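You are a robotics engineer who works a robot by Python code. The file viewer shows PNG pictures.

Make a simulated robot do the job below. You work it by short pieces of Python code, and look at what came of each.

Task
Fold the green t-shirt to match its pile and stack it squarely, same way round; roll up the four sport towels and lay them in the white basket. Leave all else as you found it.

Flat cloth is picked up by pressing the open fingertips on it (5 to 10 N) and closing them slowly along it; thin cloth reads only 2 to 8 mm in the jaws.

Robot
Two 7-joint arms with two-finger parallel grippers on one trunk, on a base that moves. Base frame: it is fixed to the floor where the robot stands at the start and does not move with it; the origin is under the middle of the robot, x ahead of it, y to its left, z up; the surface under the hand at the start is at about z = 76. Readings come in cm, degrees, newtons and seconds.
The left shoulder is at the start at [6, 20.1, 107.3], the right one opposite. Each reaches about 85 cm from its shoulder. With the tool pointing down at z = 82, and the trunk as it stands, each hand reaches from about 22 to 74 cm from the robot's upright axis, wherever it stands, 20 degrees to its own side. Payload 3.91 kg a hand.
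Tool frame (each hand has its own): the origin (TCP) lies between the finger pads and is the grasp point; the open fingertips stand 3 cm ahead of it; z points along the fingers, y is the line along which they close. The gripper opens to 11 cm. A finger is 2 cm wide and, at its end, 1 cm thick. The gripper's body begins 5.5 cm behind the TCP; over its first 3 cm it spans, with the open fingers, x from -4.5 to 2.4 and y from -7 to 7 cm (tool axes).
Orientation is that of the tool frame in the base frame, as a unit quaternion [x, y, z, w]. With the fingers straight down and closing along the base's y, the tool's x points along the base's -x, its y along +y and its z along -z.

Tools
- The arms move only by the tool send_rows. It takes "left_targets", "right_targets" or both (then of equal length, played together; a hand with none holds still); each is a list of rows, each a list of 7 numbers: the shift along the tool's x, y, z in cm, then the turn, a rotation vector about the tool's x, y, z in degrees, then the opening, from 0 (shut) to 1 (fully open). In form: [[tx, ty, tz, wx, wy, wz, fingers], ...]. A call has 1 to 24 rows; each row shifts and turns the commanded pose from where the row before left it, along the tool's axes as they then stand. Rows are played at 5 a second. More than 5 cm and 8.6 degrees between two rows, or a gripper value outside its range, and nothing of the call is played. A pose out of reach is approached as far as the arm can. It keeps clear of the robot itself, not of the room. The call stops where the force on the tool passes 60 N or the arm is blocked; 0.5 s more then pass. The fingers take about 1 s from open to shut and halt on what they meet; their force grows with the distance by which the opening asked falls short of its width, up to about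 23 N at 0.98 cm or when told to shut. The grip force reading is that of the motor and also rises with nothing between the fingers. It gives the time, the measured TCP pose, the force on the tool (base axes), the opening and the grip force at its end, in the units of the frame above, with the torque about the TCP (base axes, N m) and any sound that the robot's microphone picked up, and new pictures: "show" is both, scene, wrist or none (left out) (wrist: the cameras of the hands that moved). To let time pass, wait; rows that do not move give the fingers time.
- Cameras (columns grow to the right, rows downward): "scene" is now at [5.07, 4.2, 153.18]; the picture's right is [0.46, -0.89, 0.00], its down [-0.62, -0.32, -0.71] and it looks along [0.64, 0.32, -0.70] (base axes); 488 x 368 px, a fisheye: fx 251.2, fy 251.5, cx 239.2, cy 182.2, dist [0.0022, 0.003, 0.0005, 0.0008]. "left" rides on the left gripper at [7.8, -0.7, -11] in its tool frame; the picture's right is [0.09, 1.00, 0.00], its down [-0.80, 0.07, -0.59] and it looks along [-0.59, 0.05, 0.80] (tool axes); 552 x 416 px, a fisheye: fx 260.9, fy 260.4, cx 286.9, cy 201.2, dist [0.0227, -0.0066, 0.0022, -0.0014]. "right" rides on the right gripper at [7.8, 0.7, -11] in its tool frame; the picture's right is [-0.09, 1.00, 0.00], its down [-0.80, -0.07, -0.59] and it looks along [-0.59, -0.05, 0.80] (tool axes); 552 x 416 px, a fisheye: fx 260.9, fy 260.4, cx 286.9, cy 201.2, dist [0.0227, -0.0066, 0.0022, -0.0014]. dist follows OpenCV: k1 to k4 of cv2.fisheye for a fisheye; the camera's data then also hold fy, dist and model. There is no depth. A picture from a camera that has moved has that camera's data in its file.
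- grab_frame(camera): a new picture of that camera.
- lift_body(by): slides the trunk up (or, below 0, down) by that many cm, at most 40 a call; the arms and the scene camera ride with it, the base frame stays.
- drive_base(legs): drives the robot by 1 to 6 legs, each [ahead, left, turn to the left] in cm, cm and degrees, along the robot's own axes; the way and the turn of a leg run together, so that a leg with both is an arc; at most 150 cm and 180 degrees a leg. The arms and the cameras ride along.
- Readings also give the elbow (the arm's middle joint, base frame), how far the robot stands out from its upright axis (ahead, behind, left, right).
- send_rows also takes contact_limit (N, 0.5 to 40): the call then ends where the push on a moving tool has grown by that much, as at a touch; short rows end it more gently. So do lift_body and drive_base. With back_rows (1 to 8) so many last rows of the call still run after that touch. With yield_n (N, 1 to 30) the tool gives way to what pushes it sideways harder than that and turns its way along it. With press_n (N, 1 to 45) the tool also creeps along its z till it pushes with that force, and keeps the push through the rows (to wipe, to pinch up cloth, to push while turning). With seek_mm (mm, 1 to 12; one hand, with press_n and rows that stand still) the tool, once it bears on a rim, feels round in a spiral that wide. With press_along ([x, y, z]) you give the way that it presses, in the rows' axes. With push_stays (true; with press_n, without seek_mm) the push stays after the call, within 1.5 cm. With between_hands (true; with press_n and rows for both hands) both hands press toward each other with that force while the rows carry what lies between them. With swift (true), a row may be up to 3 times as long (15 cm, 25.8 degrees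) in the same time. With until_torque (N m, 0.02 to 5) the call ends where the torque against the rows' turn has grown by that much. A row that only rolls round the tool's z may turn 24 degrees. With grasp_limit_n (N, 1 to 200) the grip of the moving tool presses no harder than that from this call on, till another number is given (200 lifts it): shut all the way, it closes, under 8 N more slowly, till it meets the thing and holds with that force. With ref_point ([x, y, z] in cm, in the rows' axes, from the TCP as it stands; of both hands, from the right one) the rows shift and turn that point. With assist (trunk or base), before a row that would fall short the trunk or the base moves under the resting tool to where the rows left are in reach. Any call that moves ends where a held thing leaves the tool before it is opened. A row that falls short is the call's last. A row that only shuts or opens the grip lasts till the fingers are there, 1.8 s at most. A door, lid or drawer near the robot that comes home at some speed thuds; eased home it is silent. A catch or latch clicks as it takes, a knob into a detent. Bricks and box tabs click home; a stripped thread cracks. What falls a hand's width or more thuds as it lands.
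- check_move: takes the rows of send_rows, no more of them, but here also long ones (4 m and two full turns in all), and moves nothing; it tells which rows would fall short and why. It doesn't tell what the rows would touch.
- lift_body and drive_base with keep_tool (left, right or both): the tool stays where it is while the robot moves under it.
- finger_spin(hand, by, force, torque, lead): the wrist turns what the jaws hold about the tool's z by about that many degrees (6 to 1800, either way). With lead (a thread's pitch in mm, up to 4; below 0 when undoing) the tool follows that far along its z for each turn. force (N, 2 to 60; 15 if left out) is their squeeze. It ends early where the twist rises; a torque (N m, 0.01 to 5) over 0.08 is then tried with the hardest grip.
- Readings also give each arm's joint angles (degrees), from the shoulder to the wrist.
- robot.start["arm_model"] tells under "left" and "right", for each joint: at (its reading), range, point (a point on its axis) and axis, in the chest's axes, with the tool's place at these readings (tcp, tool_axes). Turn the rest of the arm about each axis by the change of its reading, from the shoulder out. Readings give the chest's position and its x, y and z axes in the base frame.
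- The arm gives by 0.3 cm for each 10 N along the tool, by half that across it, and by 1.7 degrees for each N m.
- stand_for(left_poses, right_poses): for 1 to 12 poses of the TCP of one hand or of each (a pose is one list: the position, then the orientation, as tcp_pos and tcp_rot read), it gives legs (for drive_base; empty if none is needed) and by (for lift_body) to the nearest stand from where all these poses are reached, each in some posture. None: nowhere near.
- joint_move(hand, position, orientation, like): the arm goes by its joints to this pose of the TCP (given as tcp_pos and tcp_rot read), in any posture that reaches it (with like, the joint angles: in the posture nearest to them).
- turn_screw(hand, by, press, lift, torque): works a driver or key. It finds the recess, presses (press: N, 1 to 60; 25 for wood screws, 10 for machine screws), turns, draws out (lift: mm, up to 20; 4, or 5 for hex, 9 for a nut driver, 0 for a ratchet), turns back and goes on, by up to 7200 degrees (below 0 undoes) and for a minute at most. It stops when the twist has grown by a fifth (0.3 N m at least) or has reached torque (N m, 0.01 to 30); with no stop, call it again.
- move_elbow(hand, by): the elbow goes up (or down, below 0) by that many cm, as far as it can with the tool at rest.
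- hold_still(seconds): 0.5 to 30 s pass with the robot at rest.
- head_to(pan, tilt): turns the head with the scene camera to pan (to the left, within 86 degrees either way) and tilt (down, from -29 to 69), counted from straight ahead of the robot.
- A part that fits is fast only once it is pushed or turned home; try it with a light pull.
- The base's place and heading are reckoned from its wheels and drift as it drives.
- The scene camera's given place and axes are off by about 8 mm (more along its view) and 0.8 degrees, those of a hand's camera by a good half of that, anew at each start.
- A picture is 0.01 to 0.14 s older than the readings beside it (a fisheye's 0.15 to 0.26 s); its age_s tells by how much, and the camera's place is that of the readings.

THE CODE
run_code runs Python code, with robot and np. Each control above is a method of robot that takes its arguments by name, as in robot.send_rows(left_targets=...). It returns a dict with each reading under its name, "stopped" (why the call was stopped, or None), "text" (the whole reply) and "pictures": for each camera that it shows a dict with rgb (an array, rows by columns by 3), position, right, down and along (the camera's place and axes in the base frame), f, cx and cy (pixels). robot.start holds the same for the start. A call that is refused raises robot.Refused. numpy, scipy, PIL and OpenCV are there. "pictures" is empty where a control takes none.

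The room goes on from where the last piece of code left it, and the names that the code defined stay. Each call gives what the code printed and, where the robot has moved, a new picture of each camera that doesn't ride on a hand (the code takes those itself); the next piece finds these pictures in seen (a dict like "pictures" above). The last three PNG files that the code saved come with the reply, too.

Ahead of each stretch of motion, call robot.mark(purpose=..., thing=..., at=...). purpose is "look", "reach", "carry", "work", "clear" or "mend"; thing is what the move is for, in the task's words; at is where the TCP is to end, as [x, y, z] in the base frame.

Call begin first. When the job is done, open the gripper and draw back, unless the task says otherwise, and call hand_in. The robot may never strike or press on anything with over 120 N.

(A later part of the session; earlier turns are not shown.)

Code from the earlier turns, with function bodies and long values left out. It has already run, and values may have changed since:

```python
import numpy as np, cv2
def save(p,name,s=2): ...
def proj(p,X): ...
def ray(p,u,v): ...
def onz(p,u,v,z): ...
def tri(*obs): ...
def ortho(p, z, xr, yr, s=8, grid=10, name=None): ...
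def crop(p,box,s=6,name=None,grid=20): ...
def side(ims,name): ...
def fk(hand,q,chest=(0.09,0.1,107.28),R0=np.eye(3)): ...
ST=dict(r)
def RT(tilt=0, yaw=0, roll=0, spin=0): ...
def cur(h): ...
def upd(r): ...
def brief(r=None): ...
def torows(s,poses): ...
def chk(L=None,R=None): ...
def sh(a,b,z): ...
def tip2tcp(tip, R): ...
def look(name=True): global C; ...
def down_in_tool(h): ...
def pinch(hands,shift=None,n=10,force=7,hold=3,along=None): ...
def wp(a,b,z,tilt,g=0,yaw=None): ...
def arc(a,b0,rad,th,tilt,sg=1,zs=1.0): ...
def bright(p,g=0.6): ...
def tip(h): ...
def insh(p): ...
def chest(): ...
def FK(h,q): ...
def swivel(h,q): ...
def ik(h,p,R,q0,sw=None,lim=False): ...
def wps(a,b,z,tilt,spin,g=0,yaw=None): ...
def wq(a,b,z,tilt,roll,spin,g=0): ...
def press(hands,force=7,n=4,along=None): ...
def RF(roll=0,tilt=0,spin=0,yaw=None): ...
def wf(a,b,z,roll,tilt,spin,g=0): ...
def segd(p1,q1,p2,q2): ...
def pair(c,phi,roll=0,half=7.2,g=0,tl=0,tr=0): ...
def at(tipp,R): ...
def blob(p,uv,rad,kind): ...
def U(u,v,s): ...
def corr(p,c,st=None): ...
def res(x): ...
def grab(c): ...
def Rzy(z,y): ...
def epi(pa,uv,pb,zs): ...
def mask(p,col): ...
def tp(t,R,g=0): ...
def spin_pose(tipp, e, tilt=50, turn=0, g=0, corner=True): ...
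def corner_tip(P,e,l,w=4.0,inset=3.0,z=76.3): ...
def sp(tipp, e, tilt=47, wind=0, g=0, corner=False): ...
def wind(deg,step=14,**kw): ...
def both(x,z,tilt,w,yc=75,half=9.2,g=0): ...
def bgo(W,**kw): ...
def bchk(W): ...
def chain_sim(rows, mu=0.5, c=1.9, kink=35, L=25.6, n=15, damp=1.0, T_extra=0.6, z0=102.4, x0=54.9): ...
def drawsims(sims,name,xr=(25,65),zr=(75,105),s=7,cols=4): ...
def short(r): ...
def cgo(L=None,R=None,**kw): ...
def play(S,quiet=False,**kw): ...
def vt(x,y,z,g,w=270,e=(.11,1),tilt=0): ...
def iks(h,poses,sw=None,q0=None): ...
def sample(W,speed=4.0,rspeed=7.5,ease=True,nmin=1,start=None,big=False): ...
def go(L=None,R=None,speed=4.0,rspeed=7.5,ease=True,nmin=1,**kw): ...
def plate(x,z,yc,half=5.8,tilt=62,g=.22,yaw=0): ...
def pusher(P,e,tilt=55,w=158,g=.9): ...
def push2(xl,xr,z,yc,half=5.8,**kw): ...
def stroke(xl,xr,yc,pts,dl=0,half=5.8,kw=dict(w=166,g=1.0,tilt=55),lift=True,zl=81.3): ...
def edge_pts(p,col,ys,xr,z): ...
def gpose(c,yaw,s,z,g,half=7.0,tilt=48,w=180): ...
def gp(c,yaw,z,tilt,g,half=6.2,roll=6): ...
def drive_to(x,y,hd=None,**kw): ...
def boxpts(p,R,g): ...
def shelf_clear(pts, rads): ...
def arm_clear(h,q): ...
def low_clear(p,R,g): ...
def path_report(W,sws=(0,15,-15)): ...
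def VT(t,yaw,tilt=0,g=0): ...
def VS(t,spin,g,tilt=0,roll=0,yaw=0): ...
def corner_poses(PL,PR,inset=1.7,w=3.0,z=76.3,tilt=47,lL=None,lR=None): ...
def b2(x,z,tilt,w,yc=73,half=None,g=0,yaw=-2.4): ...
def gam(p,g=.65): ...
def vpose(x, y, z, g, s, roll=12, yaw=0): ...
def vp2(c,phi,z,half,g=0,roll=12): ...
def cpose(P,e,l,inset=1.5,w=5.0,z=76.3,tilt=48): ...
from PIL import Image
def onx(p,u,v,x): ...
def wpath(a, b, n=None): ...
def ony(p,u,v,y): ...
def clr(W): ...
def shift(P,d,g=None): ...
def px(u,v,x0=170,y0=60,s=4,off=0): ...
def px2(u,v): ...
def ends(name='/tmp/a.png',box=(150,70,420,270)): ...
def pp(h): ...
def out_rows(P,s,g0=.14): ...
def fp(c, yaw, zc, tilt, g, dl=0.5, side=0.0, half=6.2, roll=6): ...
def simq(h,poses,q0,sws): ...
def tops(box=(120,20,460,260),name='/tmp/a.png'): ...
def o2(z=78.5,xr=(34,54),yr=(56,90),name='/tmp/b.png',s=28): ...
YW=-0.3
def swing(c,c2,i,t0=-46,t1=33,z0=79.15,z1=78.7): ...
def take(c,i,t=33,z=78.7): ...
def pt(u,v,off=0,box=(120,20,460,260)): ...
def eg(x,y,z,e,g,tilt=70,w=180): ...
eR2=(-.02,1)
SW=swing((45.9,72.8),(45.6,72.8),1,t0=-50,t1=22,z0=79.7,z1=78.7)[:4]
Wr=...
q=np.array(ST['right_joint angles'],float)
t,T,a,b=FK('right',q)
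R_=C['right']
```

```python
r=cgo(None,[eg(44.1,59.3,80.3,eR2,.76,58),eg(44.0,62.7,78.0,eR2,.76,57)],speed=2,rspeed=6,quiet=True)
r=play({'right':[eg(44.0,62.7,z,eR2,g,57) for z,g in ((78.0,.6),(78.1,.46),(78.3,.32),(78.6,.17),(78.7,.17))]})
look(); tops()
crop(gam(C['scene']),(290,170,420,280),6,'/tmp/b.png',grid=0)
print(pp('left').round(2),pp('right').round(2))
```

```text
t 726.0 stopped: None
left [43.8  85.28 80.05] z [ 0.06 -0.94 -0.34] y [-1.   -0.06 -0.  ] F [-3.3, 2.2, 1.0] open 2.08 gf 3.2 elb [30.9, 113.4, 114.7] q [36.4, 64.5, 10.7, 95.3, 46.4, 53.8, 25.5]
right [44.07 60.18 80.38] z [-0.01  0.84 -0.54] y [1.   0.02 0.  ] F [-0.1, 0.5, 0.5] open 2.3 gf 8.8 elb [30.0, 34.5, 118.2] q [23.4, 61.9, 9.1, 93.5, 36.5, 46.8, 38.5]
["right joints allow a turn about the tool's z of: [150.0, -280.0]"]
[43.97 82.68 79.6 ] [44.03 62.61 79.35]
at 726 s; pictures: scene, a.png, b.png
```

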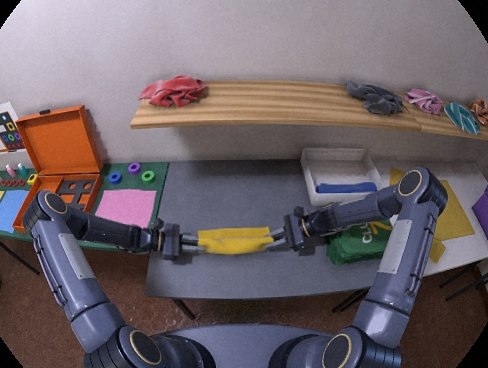

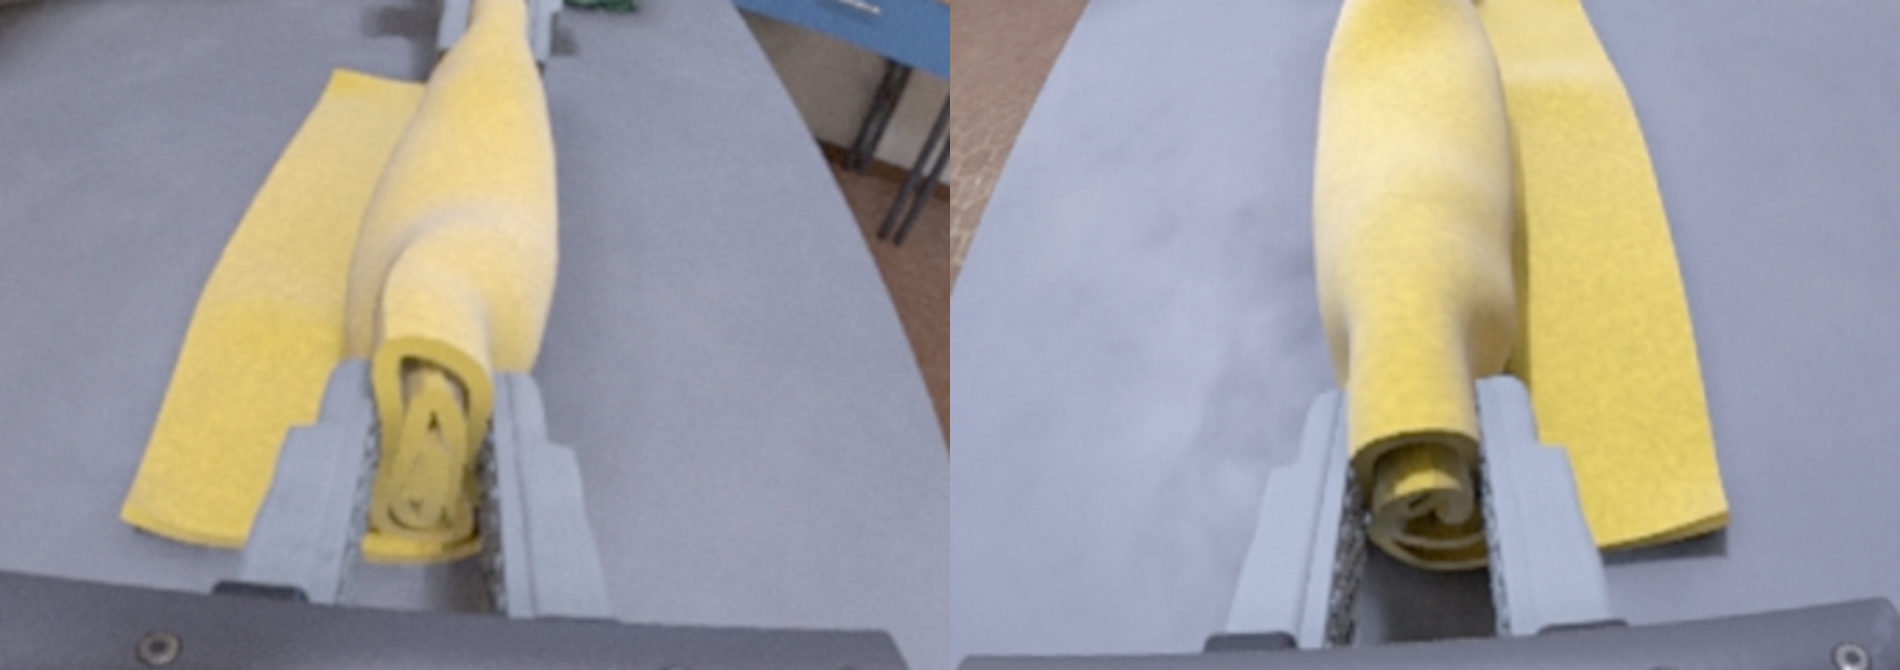

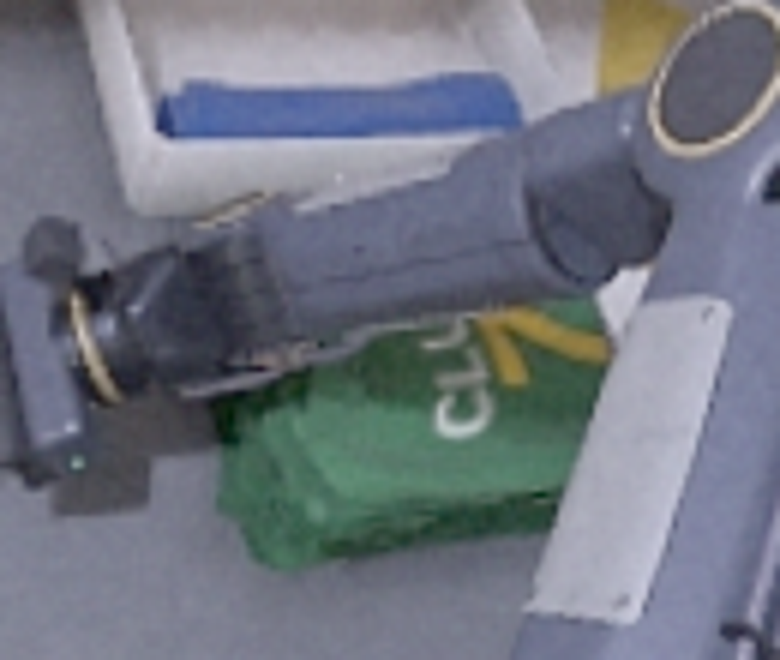

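```python
def b3(x,z,tilt,w,yc,half,yaw=0,gl=.14,gr=.17):
    a,b=b2(x,z,tilt,w,yc,half,0,yaw); return ((a[0],a[1],gl),(b[0],b[1],gr))
robot.mark(purpose='work',thing='yellow sport towel: wind the last half turn',at=[38,86,91])
W=[b3(44,84.5,70,180,72.9,10.0),b3(43.5,90,82,190,73.5,9.9),b3(42.5,91,86,230,73.8,9.85),b3(41,91,86,275,73.8,9.85),b3(39,90,84,325,73.8,9.85)]
r=bgo(W,speed=2.5,rspeed=8.4)
look(); ends()
crop(C['scene'],(150,190,320,300),6,'/tmp/b.png',grid=0)
```

```text
t 731.6 stopped: None
left [38.71 86.24 90.6 ] z [-0.   -0.99 -0.11] y [ 0.81 -0.06  0.58] F [-3.7, 1.7, -0.6] open 1.73 gf 4.7 elb [30.7, 108.1, 123.1] q [22.6, 52.2, -10.7, 106.9, 60.6, 81.2, 159.0]
right [38.66 61.46 90.66] z [-0.    0.99 -0.11] y [-0.82 -0.06 -0.57] F [-0.7, 0.9, -1.0] open 2.08 gf 4.3 elb [29.2, 36.6, 122.4] q [17.7, 55.3, -4.7, 105.3, 61.3, 76.1, 162.6]
["left joints allow a turn about the tool's z of: [360.0, -10.0]", "right joints allow a turn about the tool's z of: [10.0, -360.0]"]
at 732 s; pictures: scene, a.png, b.png
```

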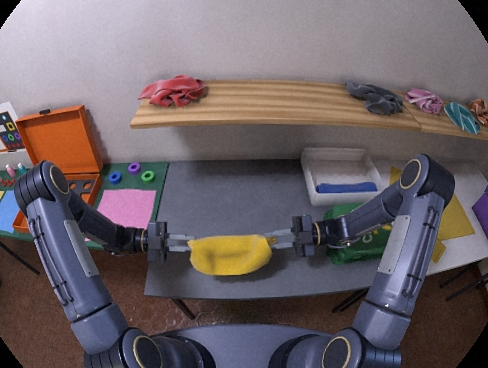

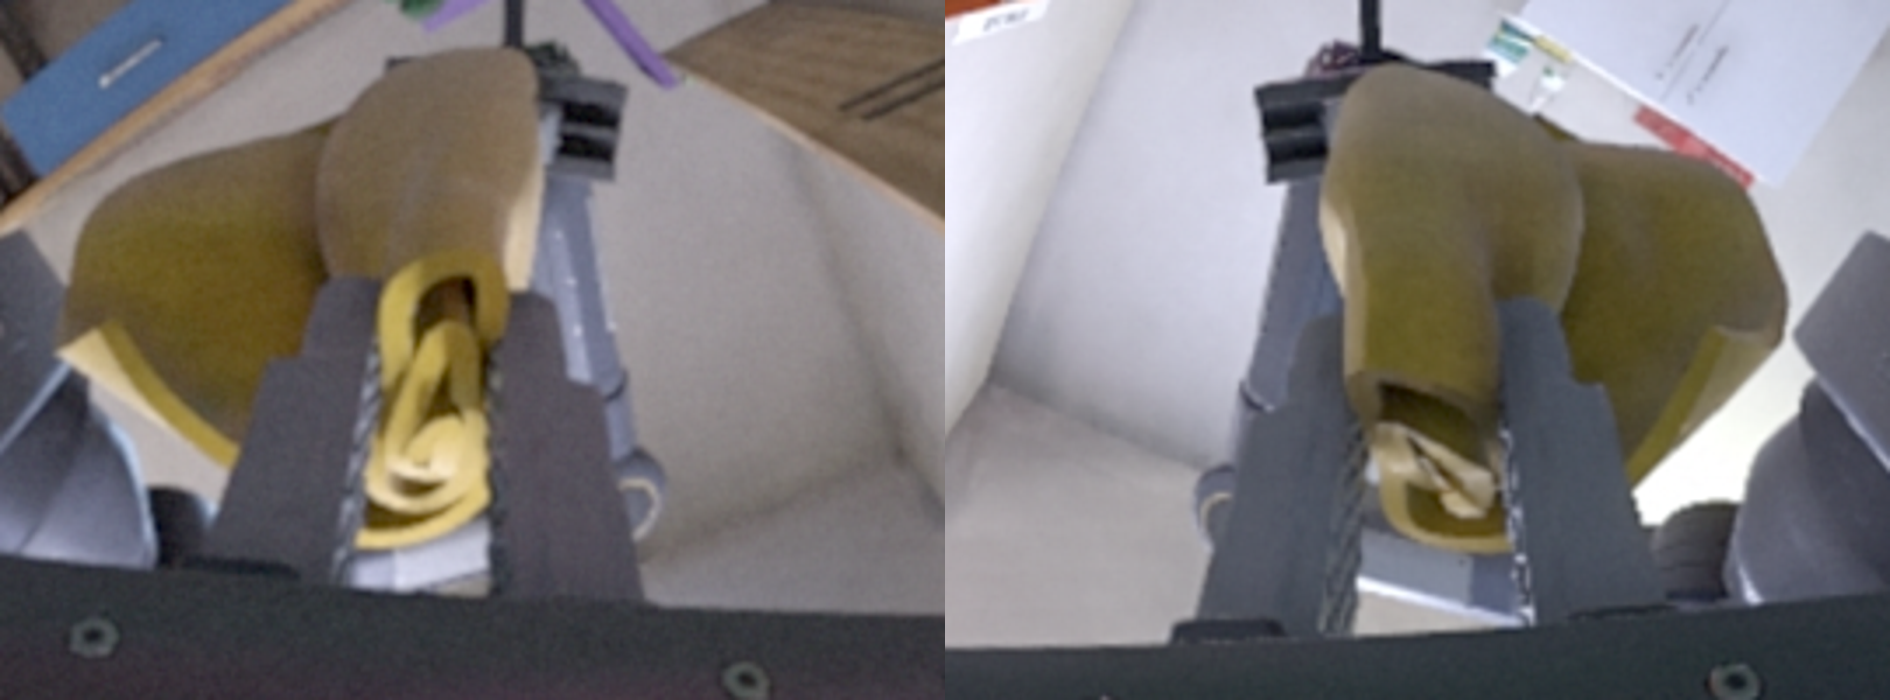

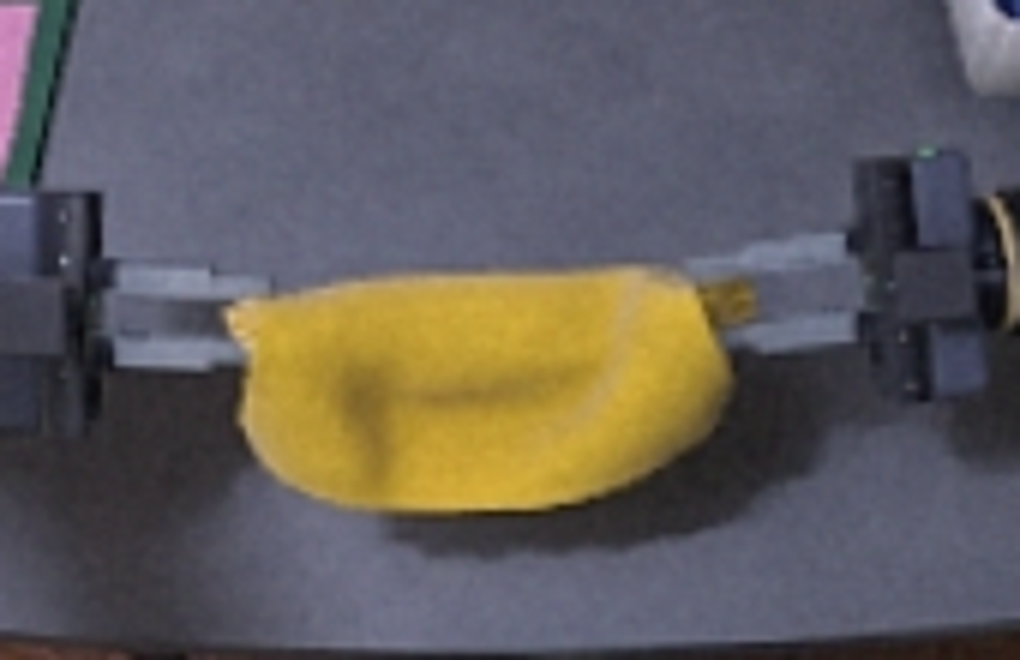

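```python
L_,R_,S_=C['left'],C['right'],C['scene']
def pe(u,v,off=0): return 150+(u-off)/3.5-.5,70+v/3.5-.5
for y in (70,74,78):
    X=ony(L_,*pe(85,230),y); print('L',X.round(1),proj(S_,X).round(0))
for y in (70,74,78):
    X=ony(R_,*pe(1765,215,945),y); print('R',X.round(1),proj(S_,X).round(0))
print('Lcorner',[ony(L_,*pe(100,330),y).round(1) for y in (83,84.5)],'Rcorner',[ony(R_,*pe(1720,330,945),y).round(1) for y in (62,63.5)])
print('roll bottom mid',[ony(L_,*pe(322,180),y).round(1) for y in (74,78)],[ony(R_,*pe(1582,200,945),y).round(1) for y in (70,74)])
print([onz(S_,228,275,z).round(1) for z in (82,84,86)])
```

```text
L [26.1 70.  85.1] [246. 289.]
L [28.5 74.  85.1] [231. 281.]
L [30.9 78.  85.1] [217. 274.]
R [31.9 70.  84.9] [245. 269.]
R [29.8 74.  85. ] [231. 277.]
R [27.6 78.  85. ] [217. 285.]
Lcorner [array([32.9, 83. , 86.9]), array([33.9, 84.5, 86.7])] Rcorner [array([35.7, 62. , 86.7]), array([34.8, 63.5, 86.9])]
roll bottom mid [array([35.4, 74. , 87.6]), array([36.7, 78. , 87.2])] [array([36.1, 70. , 87. ]), array([34.7, 74. , 87.5])]
[array([31.6, 74.9, 82. ]), array([30.8, 74.9, 84. ]), array([30. , 74.8, 86. ])]
at 732 s; pictures: none, as the robot has not moved
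```

```python
robot.mark(purpose='mend',thing='yellow sport towel: land the last flap under the roll',at=[34,86,81])
W=[b3(41,90,84,285,73.8,9.85),b3(42,89,78,240,73.8,9.85)]
r=bgo(W,speed=2.5,rspeed=8.4)
look()
side([Image.fromarray(gam(C['left'])['rgb']).resize((828,624),Image.LANCZOS),Image.fromarray(gam(C['right'])['rgb']).resize((828,624),Image.LANCZOS)],'/tmp/a.png')
crop(C['scene'],(150,190,320,300),6,'/tmp/b.png',grid=0)
```

```text
t 735.1 stopped: None
left [41.68 86.2  89.29] z [-0.01 -0.98 -0.2 ] y [-0.49 -0.17  0.85] F [-3.9, 2.1, -0.2] open 1.7 gf 4.1 elb [29.6, 110.8, 122.0] q [29.2, 52.5, 1.4, 101.7, 53.0, 70.8, 84.7]
right [41.68 61.3  89.31] z [-0.    0.98 -0.21] y [ 0.5  -0.18 -0.85] F [-0.4, 0.5, -0.9] open 2.08 gf 4.7 elb [28.2, 33.8, 120.8] q [24.5, 56.2, 7.1, 99.9, 52.1, 65.7, 87.8]
["left joints allow a turn about the tool's z of: [340.0, -90.0]", "right joints allow a turn about the tool's z of: [90.0, -340.0]"]
at 736 s; pictures: scene, a.png, b.png
```

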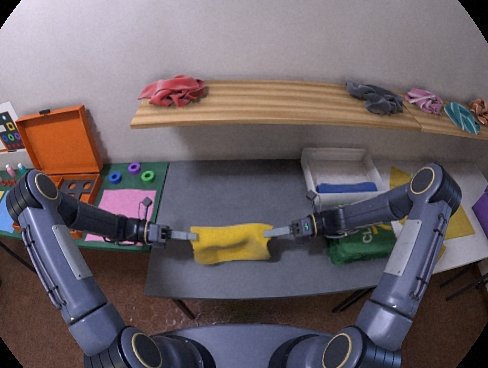

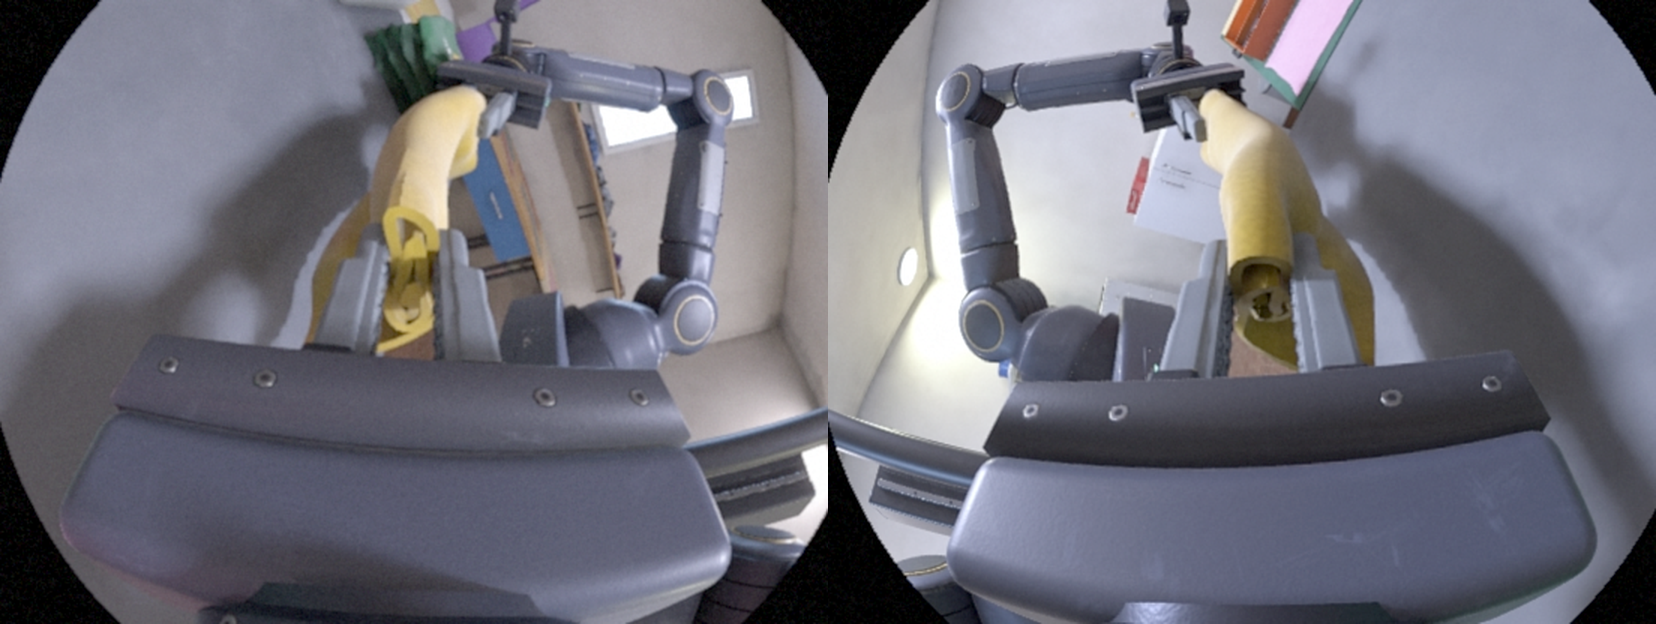

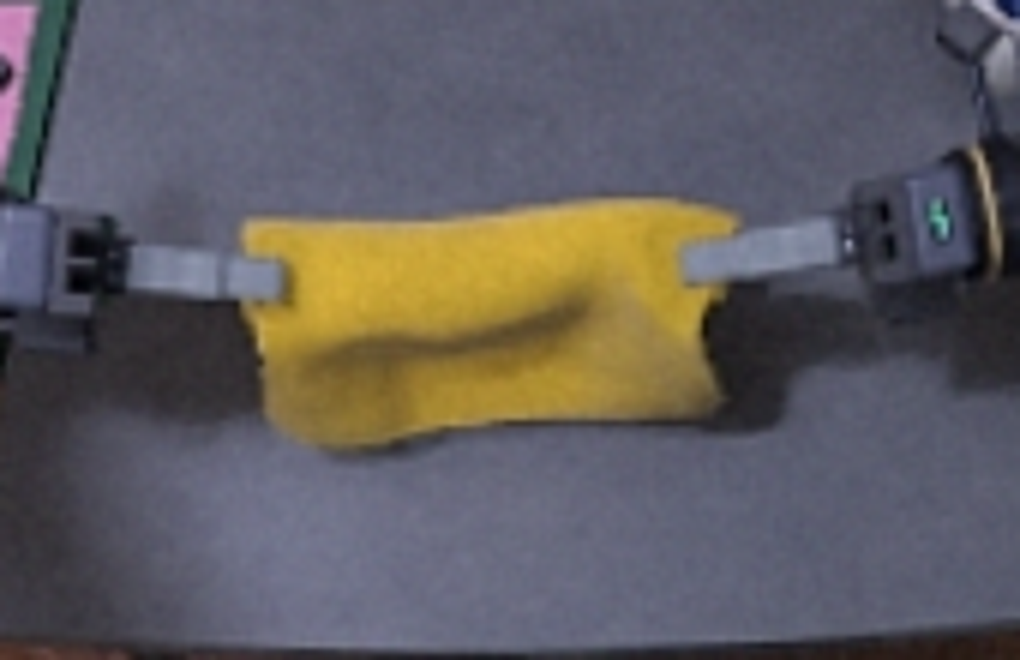

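```python
B=[b3(*a,73.8,9.9) for a in [(37.6,87.5,76,236),(34.3,84.6,70,232),(32.3,81.8,63,230),(31.8,80.3,58,232)]]
clr(B); r=bchk(B); assert r['text'].startswith('every row')
r=play({'left':[b[0] for b in B],'right':[b[1] for b in B]},swift=True)
look()
side([Image.fromarray(gam(C['left'])['rgb']).resize((828,624),Image.LANCZOS),Image.fromarray(gam(C['right'])['rgb']).resize((828,624),Image.LANCZOS)],'/tmp/a.png')
ortho(C['scene'],78,(22,48),(52,94),24,5,'/tmp/b.png')
```

```text
[81.1, 81.1] [22.4, 20.7]
[79.3, 79.3] [26.0, 24.5]
[77.9, 77.9] [28.2, 26.8]
[77.3, 77.3] [29.0, 27.6]
every row is in reach
t 737.7 stopped: None
left [31.37 86.11 81.35] z [ 0.01 -0.85 -0.53] y [-0.62 -0.42  0.66] F [-3.1, 1.4, -0.1] open 1.66 gf 3.9 elb [28.5, 112.1, 122.2] q [32.6, 51.3, -0.5, 121.8, 54.6, 41.7, 58.2]
right [31.39 61.6  81.41] z [ 0.    0.85 -0.53] y [ 0.61 -0.42 -0.67] F [0.2, 0.7, 0.0] open 2.08 gf 4.5 elb [27.2, 32.7, 121.1] q [27.2, 55.1, 5.5, 120.3, 54.1, 36.4, 63.8]
["left joints allow a turn about the tool's z of: [340.0, -120.0]", "right joints allow a turn about the tool's z of: [120.0, -340.0]"]
at 738 s; pictures: scene, a.png, b.png
```

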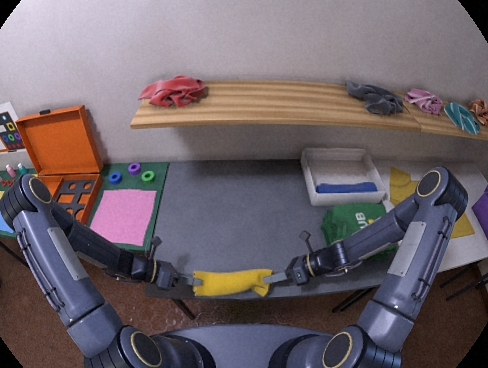

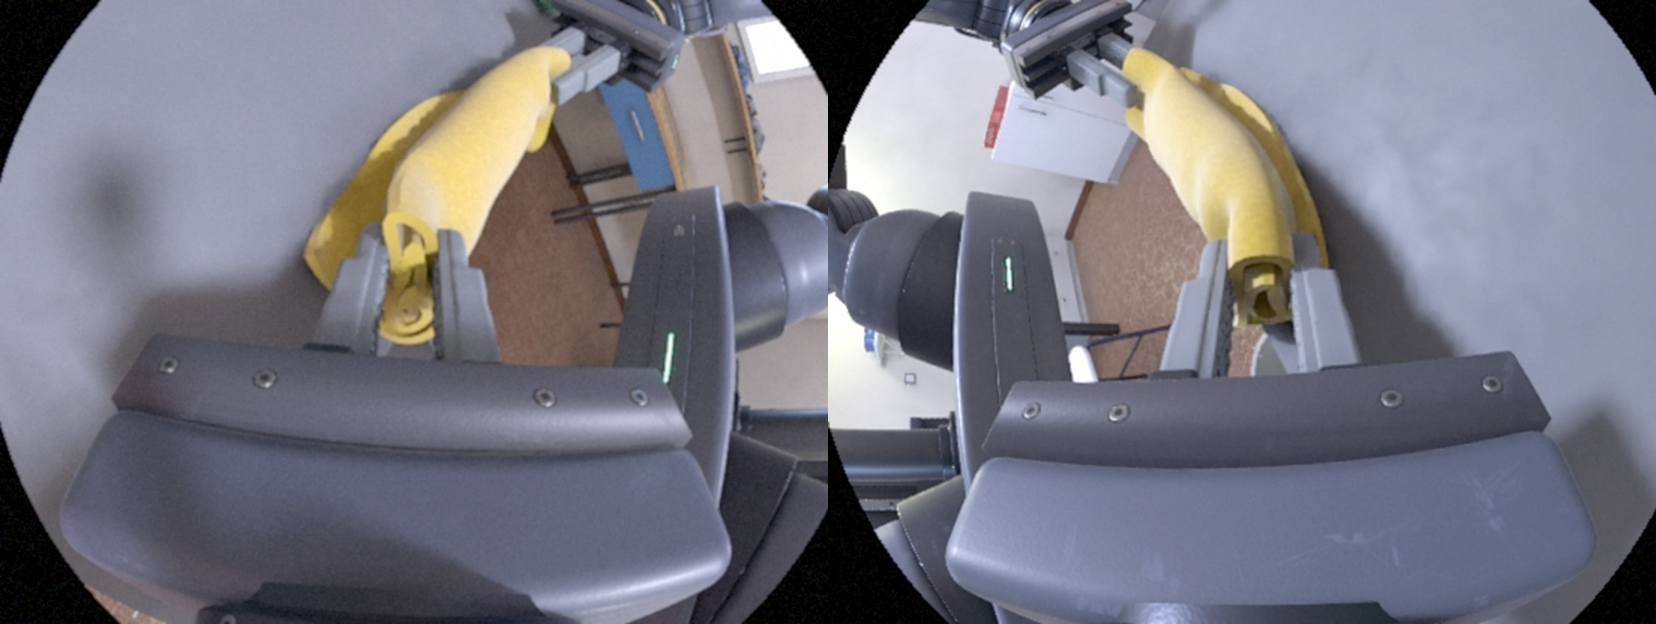

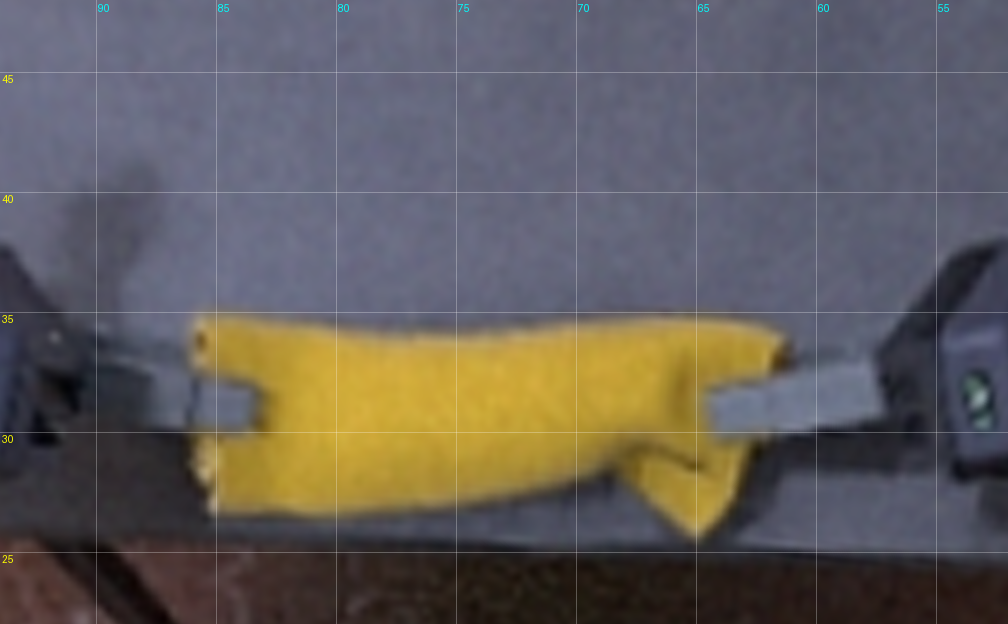

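```python
W=[b3(32.5,85,62,222,73.8,9.9),b3(37,89.5,68,200,73.8,9.9),b3(47,89,68,178,73.8,9.95)]
r=bgo(W,speed=3,rspeed=8)
look()
side([Image.fromarray(gam(C['left'])['rgb']).resize((828,624),Image.LANCZOS),Image.fromarray(gam(C['right'])['rgb']).resize((828,624),Image.LANCZOS)],'/tmp/a.png')
crop(C['scene'],(150,170,320,280),6,'/tmp/b.png',grid=0)
```

```text
t 740.0 stopped: None
left [47.12 86.32 89.51] z [ 0.   -0.93 -0.37] y [-1.    0.01 -0.03] F [-3.5, 1.7, -0.5] open 1.66 gf 3.4 elb [29.1, 111.3, 122.3] q [30.5, 51.8, 10.9, 93.6, 42.4, 61.4, 38.1]
right [46.96 61.24 89.58] z [ 0.    0.93 -0.38] y [1.   0.01 0.04] F [0.1, 0.6, -0.5] open 2.05 gf 3.2 elb [28.1, 33.5, 120.9] q [25.1, 56.2, 15.9, 91.2, 39.0, 57.2, 42.9]
["left joints allow a turn about the tool's z of: [280.0, -150.0]", "right joints allow a turn about the tool's z of: [140.0, -280.0]"]
at 740 s; pictures: scene, a.png, b.png
```

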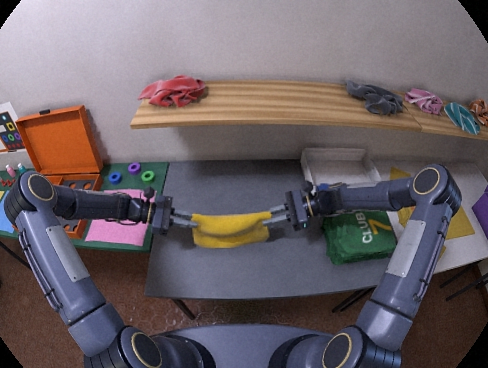

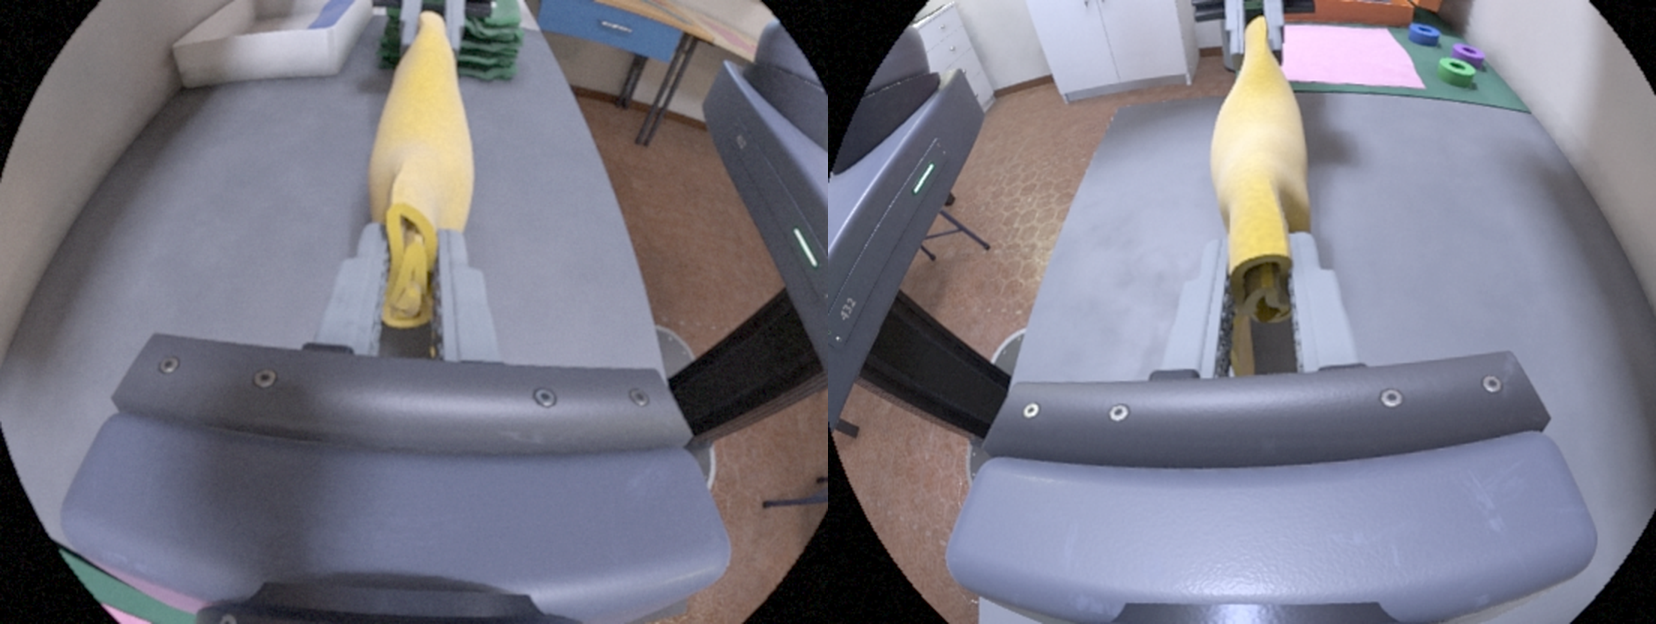

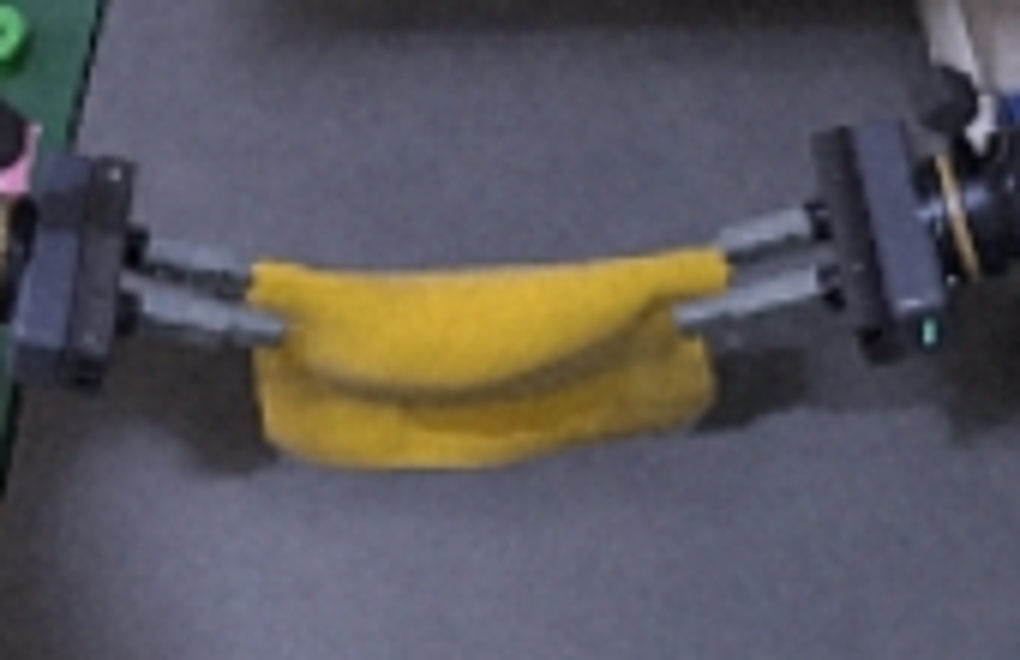

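```python
r=bgo([b3(49,92,68,172,73.8,9.95)],speed=2,quiet=True)
look()
side([Image.fromarray(gam(C['left'])['rgb']).resize((828,624),Image.LANCZOS),Image.fromarray(gam(C['right'])['rgb']).resize((828,624),Image.LANCZOS)],'/tmp/a.png')
crop(C['scene'],(150,170,320,280),6,'/tmp/b.png',grid=10)
S_=C['scene']
```

```text
at 743 s; pictures: scene, a.png, b.png
```

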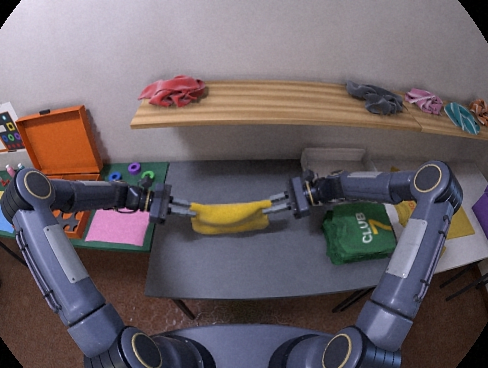

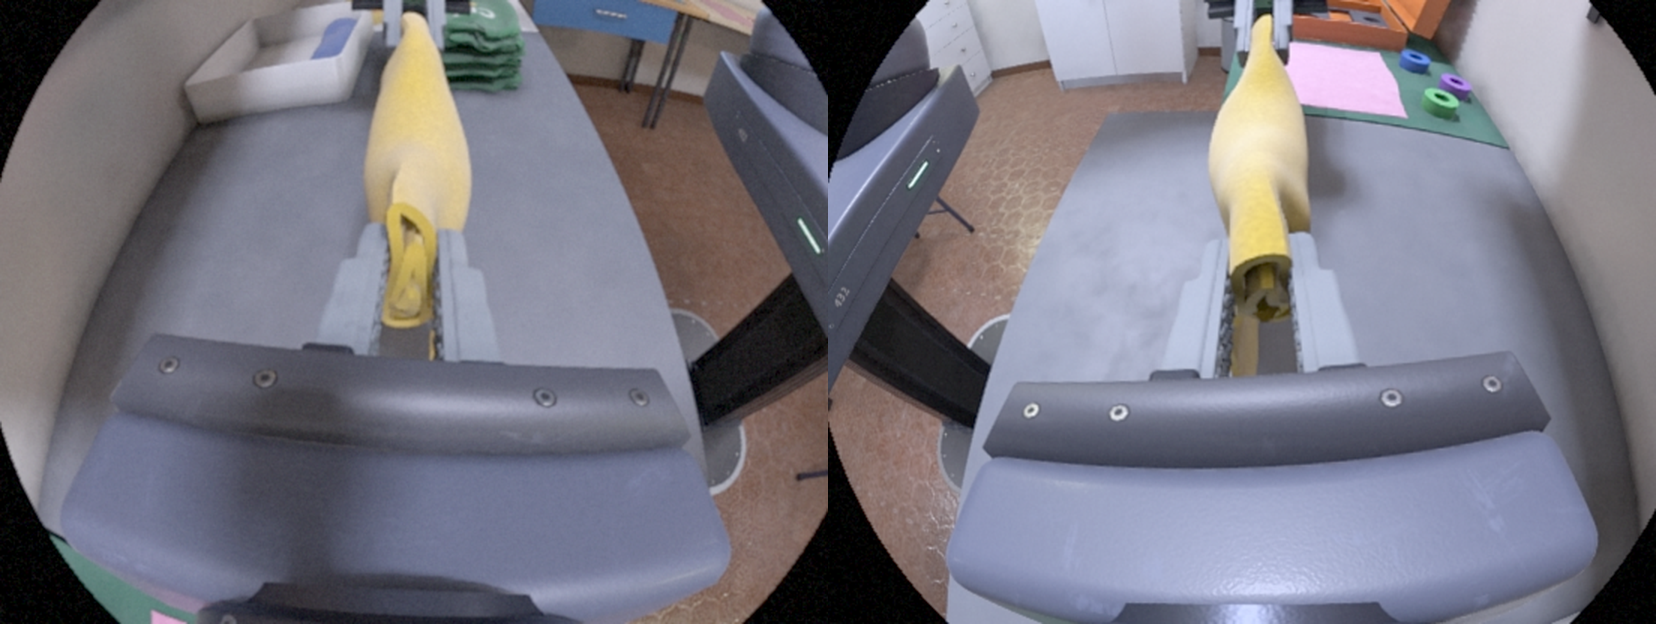

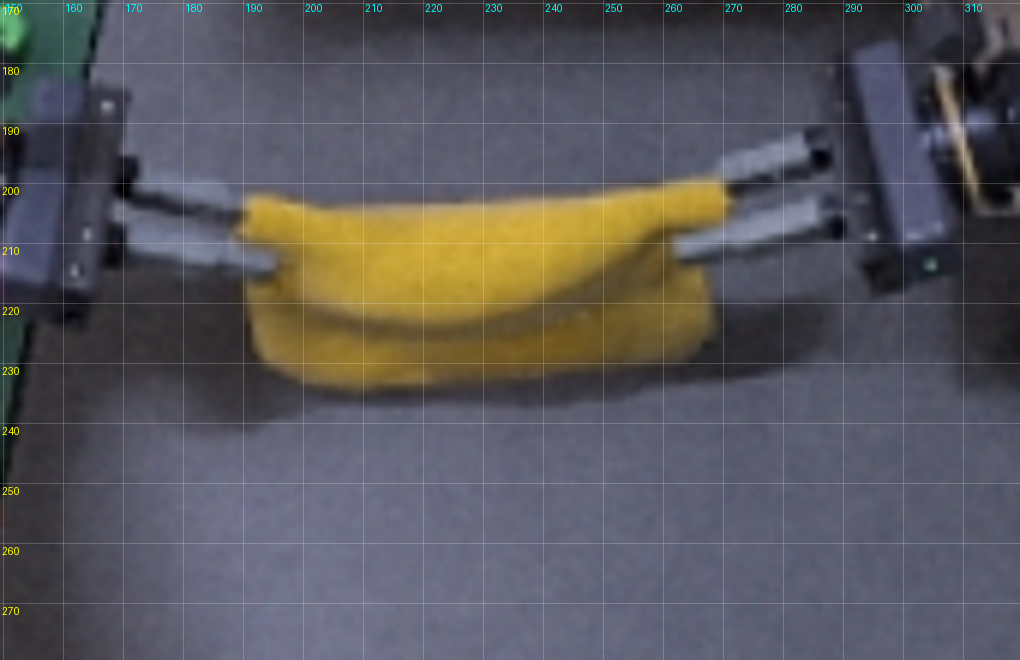

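```python
print([onz(S_,230,232,z).round(1) for z in (78,79,80)])
robot.mark(purpose='work',thing='yellow sport towel: lay the roll on its last flap',at=[34,86,81])
B=[b3(*a,73.8,9.95) for a in [(44.2,90.0,67,173),(39.5,86.6,65,174),(36.0,83.3,63,176),(34.2,80.9,61,178),(33.6,79.9,60,180)]]
clr(B[-2:]); r=bchk(B); assert r['text'].startswith('every row')
r=play({'left':[b[0] for b in B],'right':[b[1] for b in B]},swift=True)
look(); tops()
ortho(C['scene'],78,(22,48),(52,94),24,5,'/tmp/b.png')
```

```text
[array([48.6, 74. , 78. ]), array([48. , 73.9, 79. ]), array([47.4, 73.9, 80. ])]
[80.3, 80.3] [29.6, 28.2]
[79.7, 79.7] [30.3, 28.9]
every row is in reach
t 745.0 stopped: None
left [33.6  86.23 80.75] z [-0.   -0.86 -0.5 ] y [-1.  0. -0.] F [-2.7, 1.2, 1.8] open 1.66 gf 4.1 elb [27.6, 114.7, 119.8] q [39.4, 54.3, 8.2, 116.3, 44.5, 40.7, 16.5]
right [33.61 61.32 80.71] z [-0.    0.87 -0.5 ] y [1.   0.01 0.  ] F [0.3, 1.3, 0.1] open 2.02 gf 2.6 elb [26.1, 29.6, 117.9] q [35.2, 59.0, 14.9, 114.4, 39.8, 35.3, 23.9]
["left joints allow a turn about the tool's z of: [280.0, -170.0]", "right joints allow a turn about the tool's z of: [170.0, -280.0]"]
at 745 s; pictures: scene, a.png, b.png
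```

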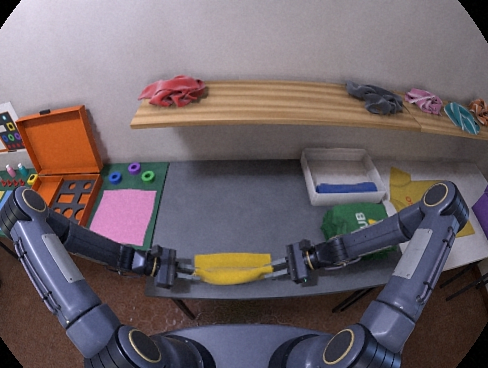

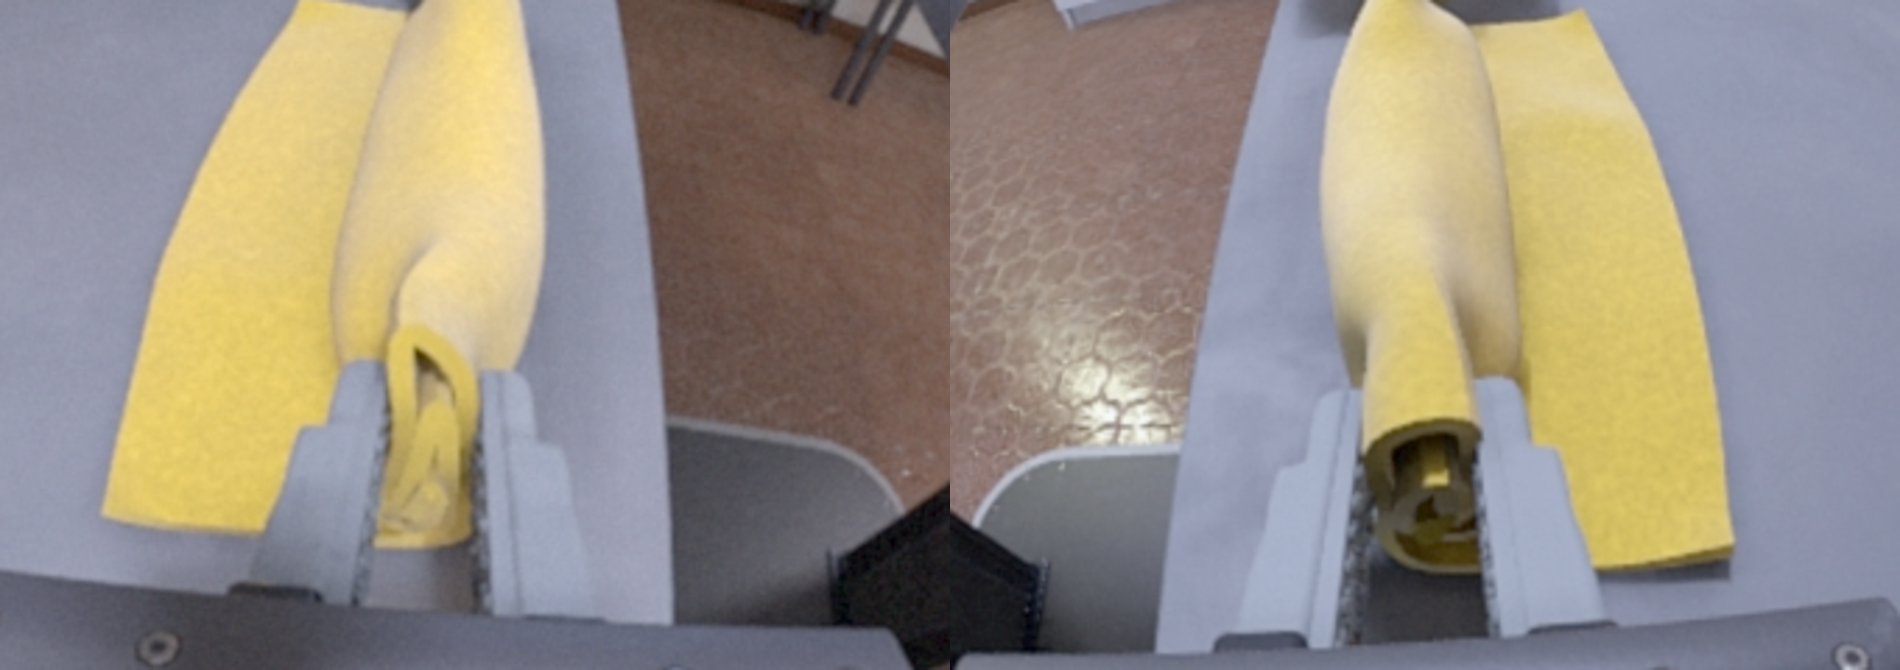

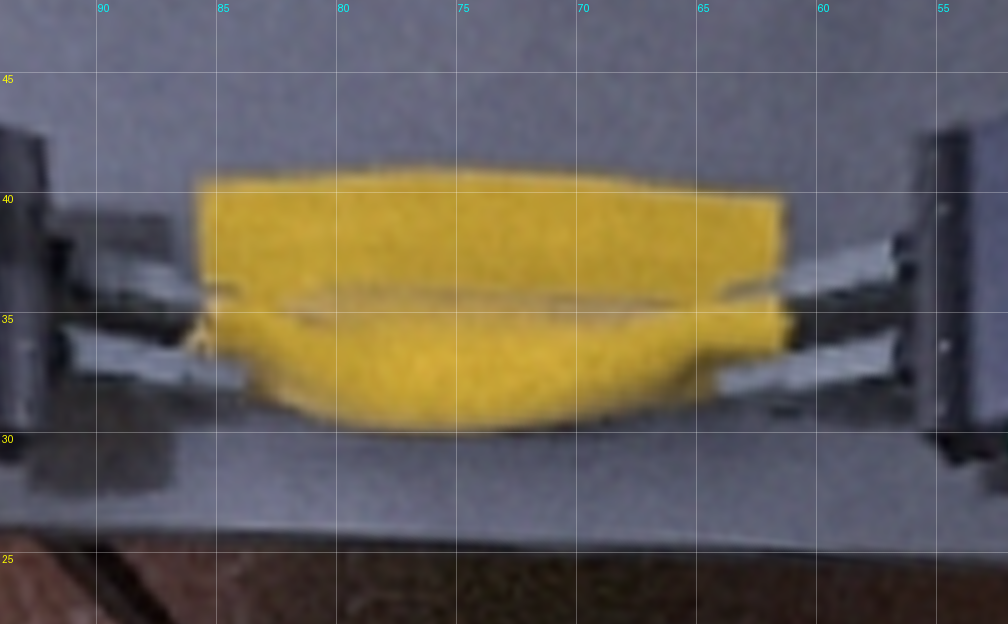

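```python
W=[b3(35.4,79.6,59,222,73.8,9.95),b3(37.2,79.3,58,265,73.8,9.95)]
clr(W)
r=bgo(W,speed=2,rspeed=8)
look()
side([Image.fromarray(gam(C['left'])['rgb']).resize((828,624),Image.LANCZOS),Image.fromarray(gam(C['right'])['rgb']).resize((828,624),Image.LANCZOS)],'/tmp/a.png')
ortho(C['scene'],78,(22,48),(52,94),24,5,'/tmp/b.png')
```

```text
[76.6, 76.6] [26.7, 25.4]
[77.3, 77.3] [26.2, 25.1]
t 748.0 stopped: None
left [36.81 86.02 80.62] z [ 0.   -0.85 -0.53] y [-0.08 -0.53  0.84] F [-2.9, 1.8, -0.3] open 1.66 gf 3.5 elb [31.7, 107.5, 122.2] q [21.3, 54.7, -9.0, 111.7, 58.9, 50.8, 96.4]
right [36.79 61.59 80.67] z [-0.    0.85 -0.53] y [ 0.09 -0.53 -0.84] F [0.0, 0.9, -0.3] open 2.02 gf 2.2 elb [30.3, 37.5, 121.5] q [16.0, 57.8, -3.6, 109.7, 58.0, 46.2, 100.9]
["left joints allow a turn about the tool's z of: [360.0, -80.0]", "right joints allow a turn about the tool's z of: [80.0, -360.0]"]
at 748 s; pictures: scene, a.png, b.png
```

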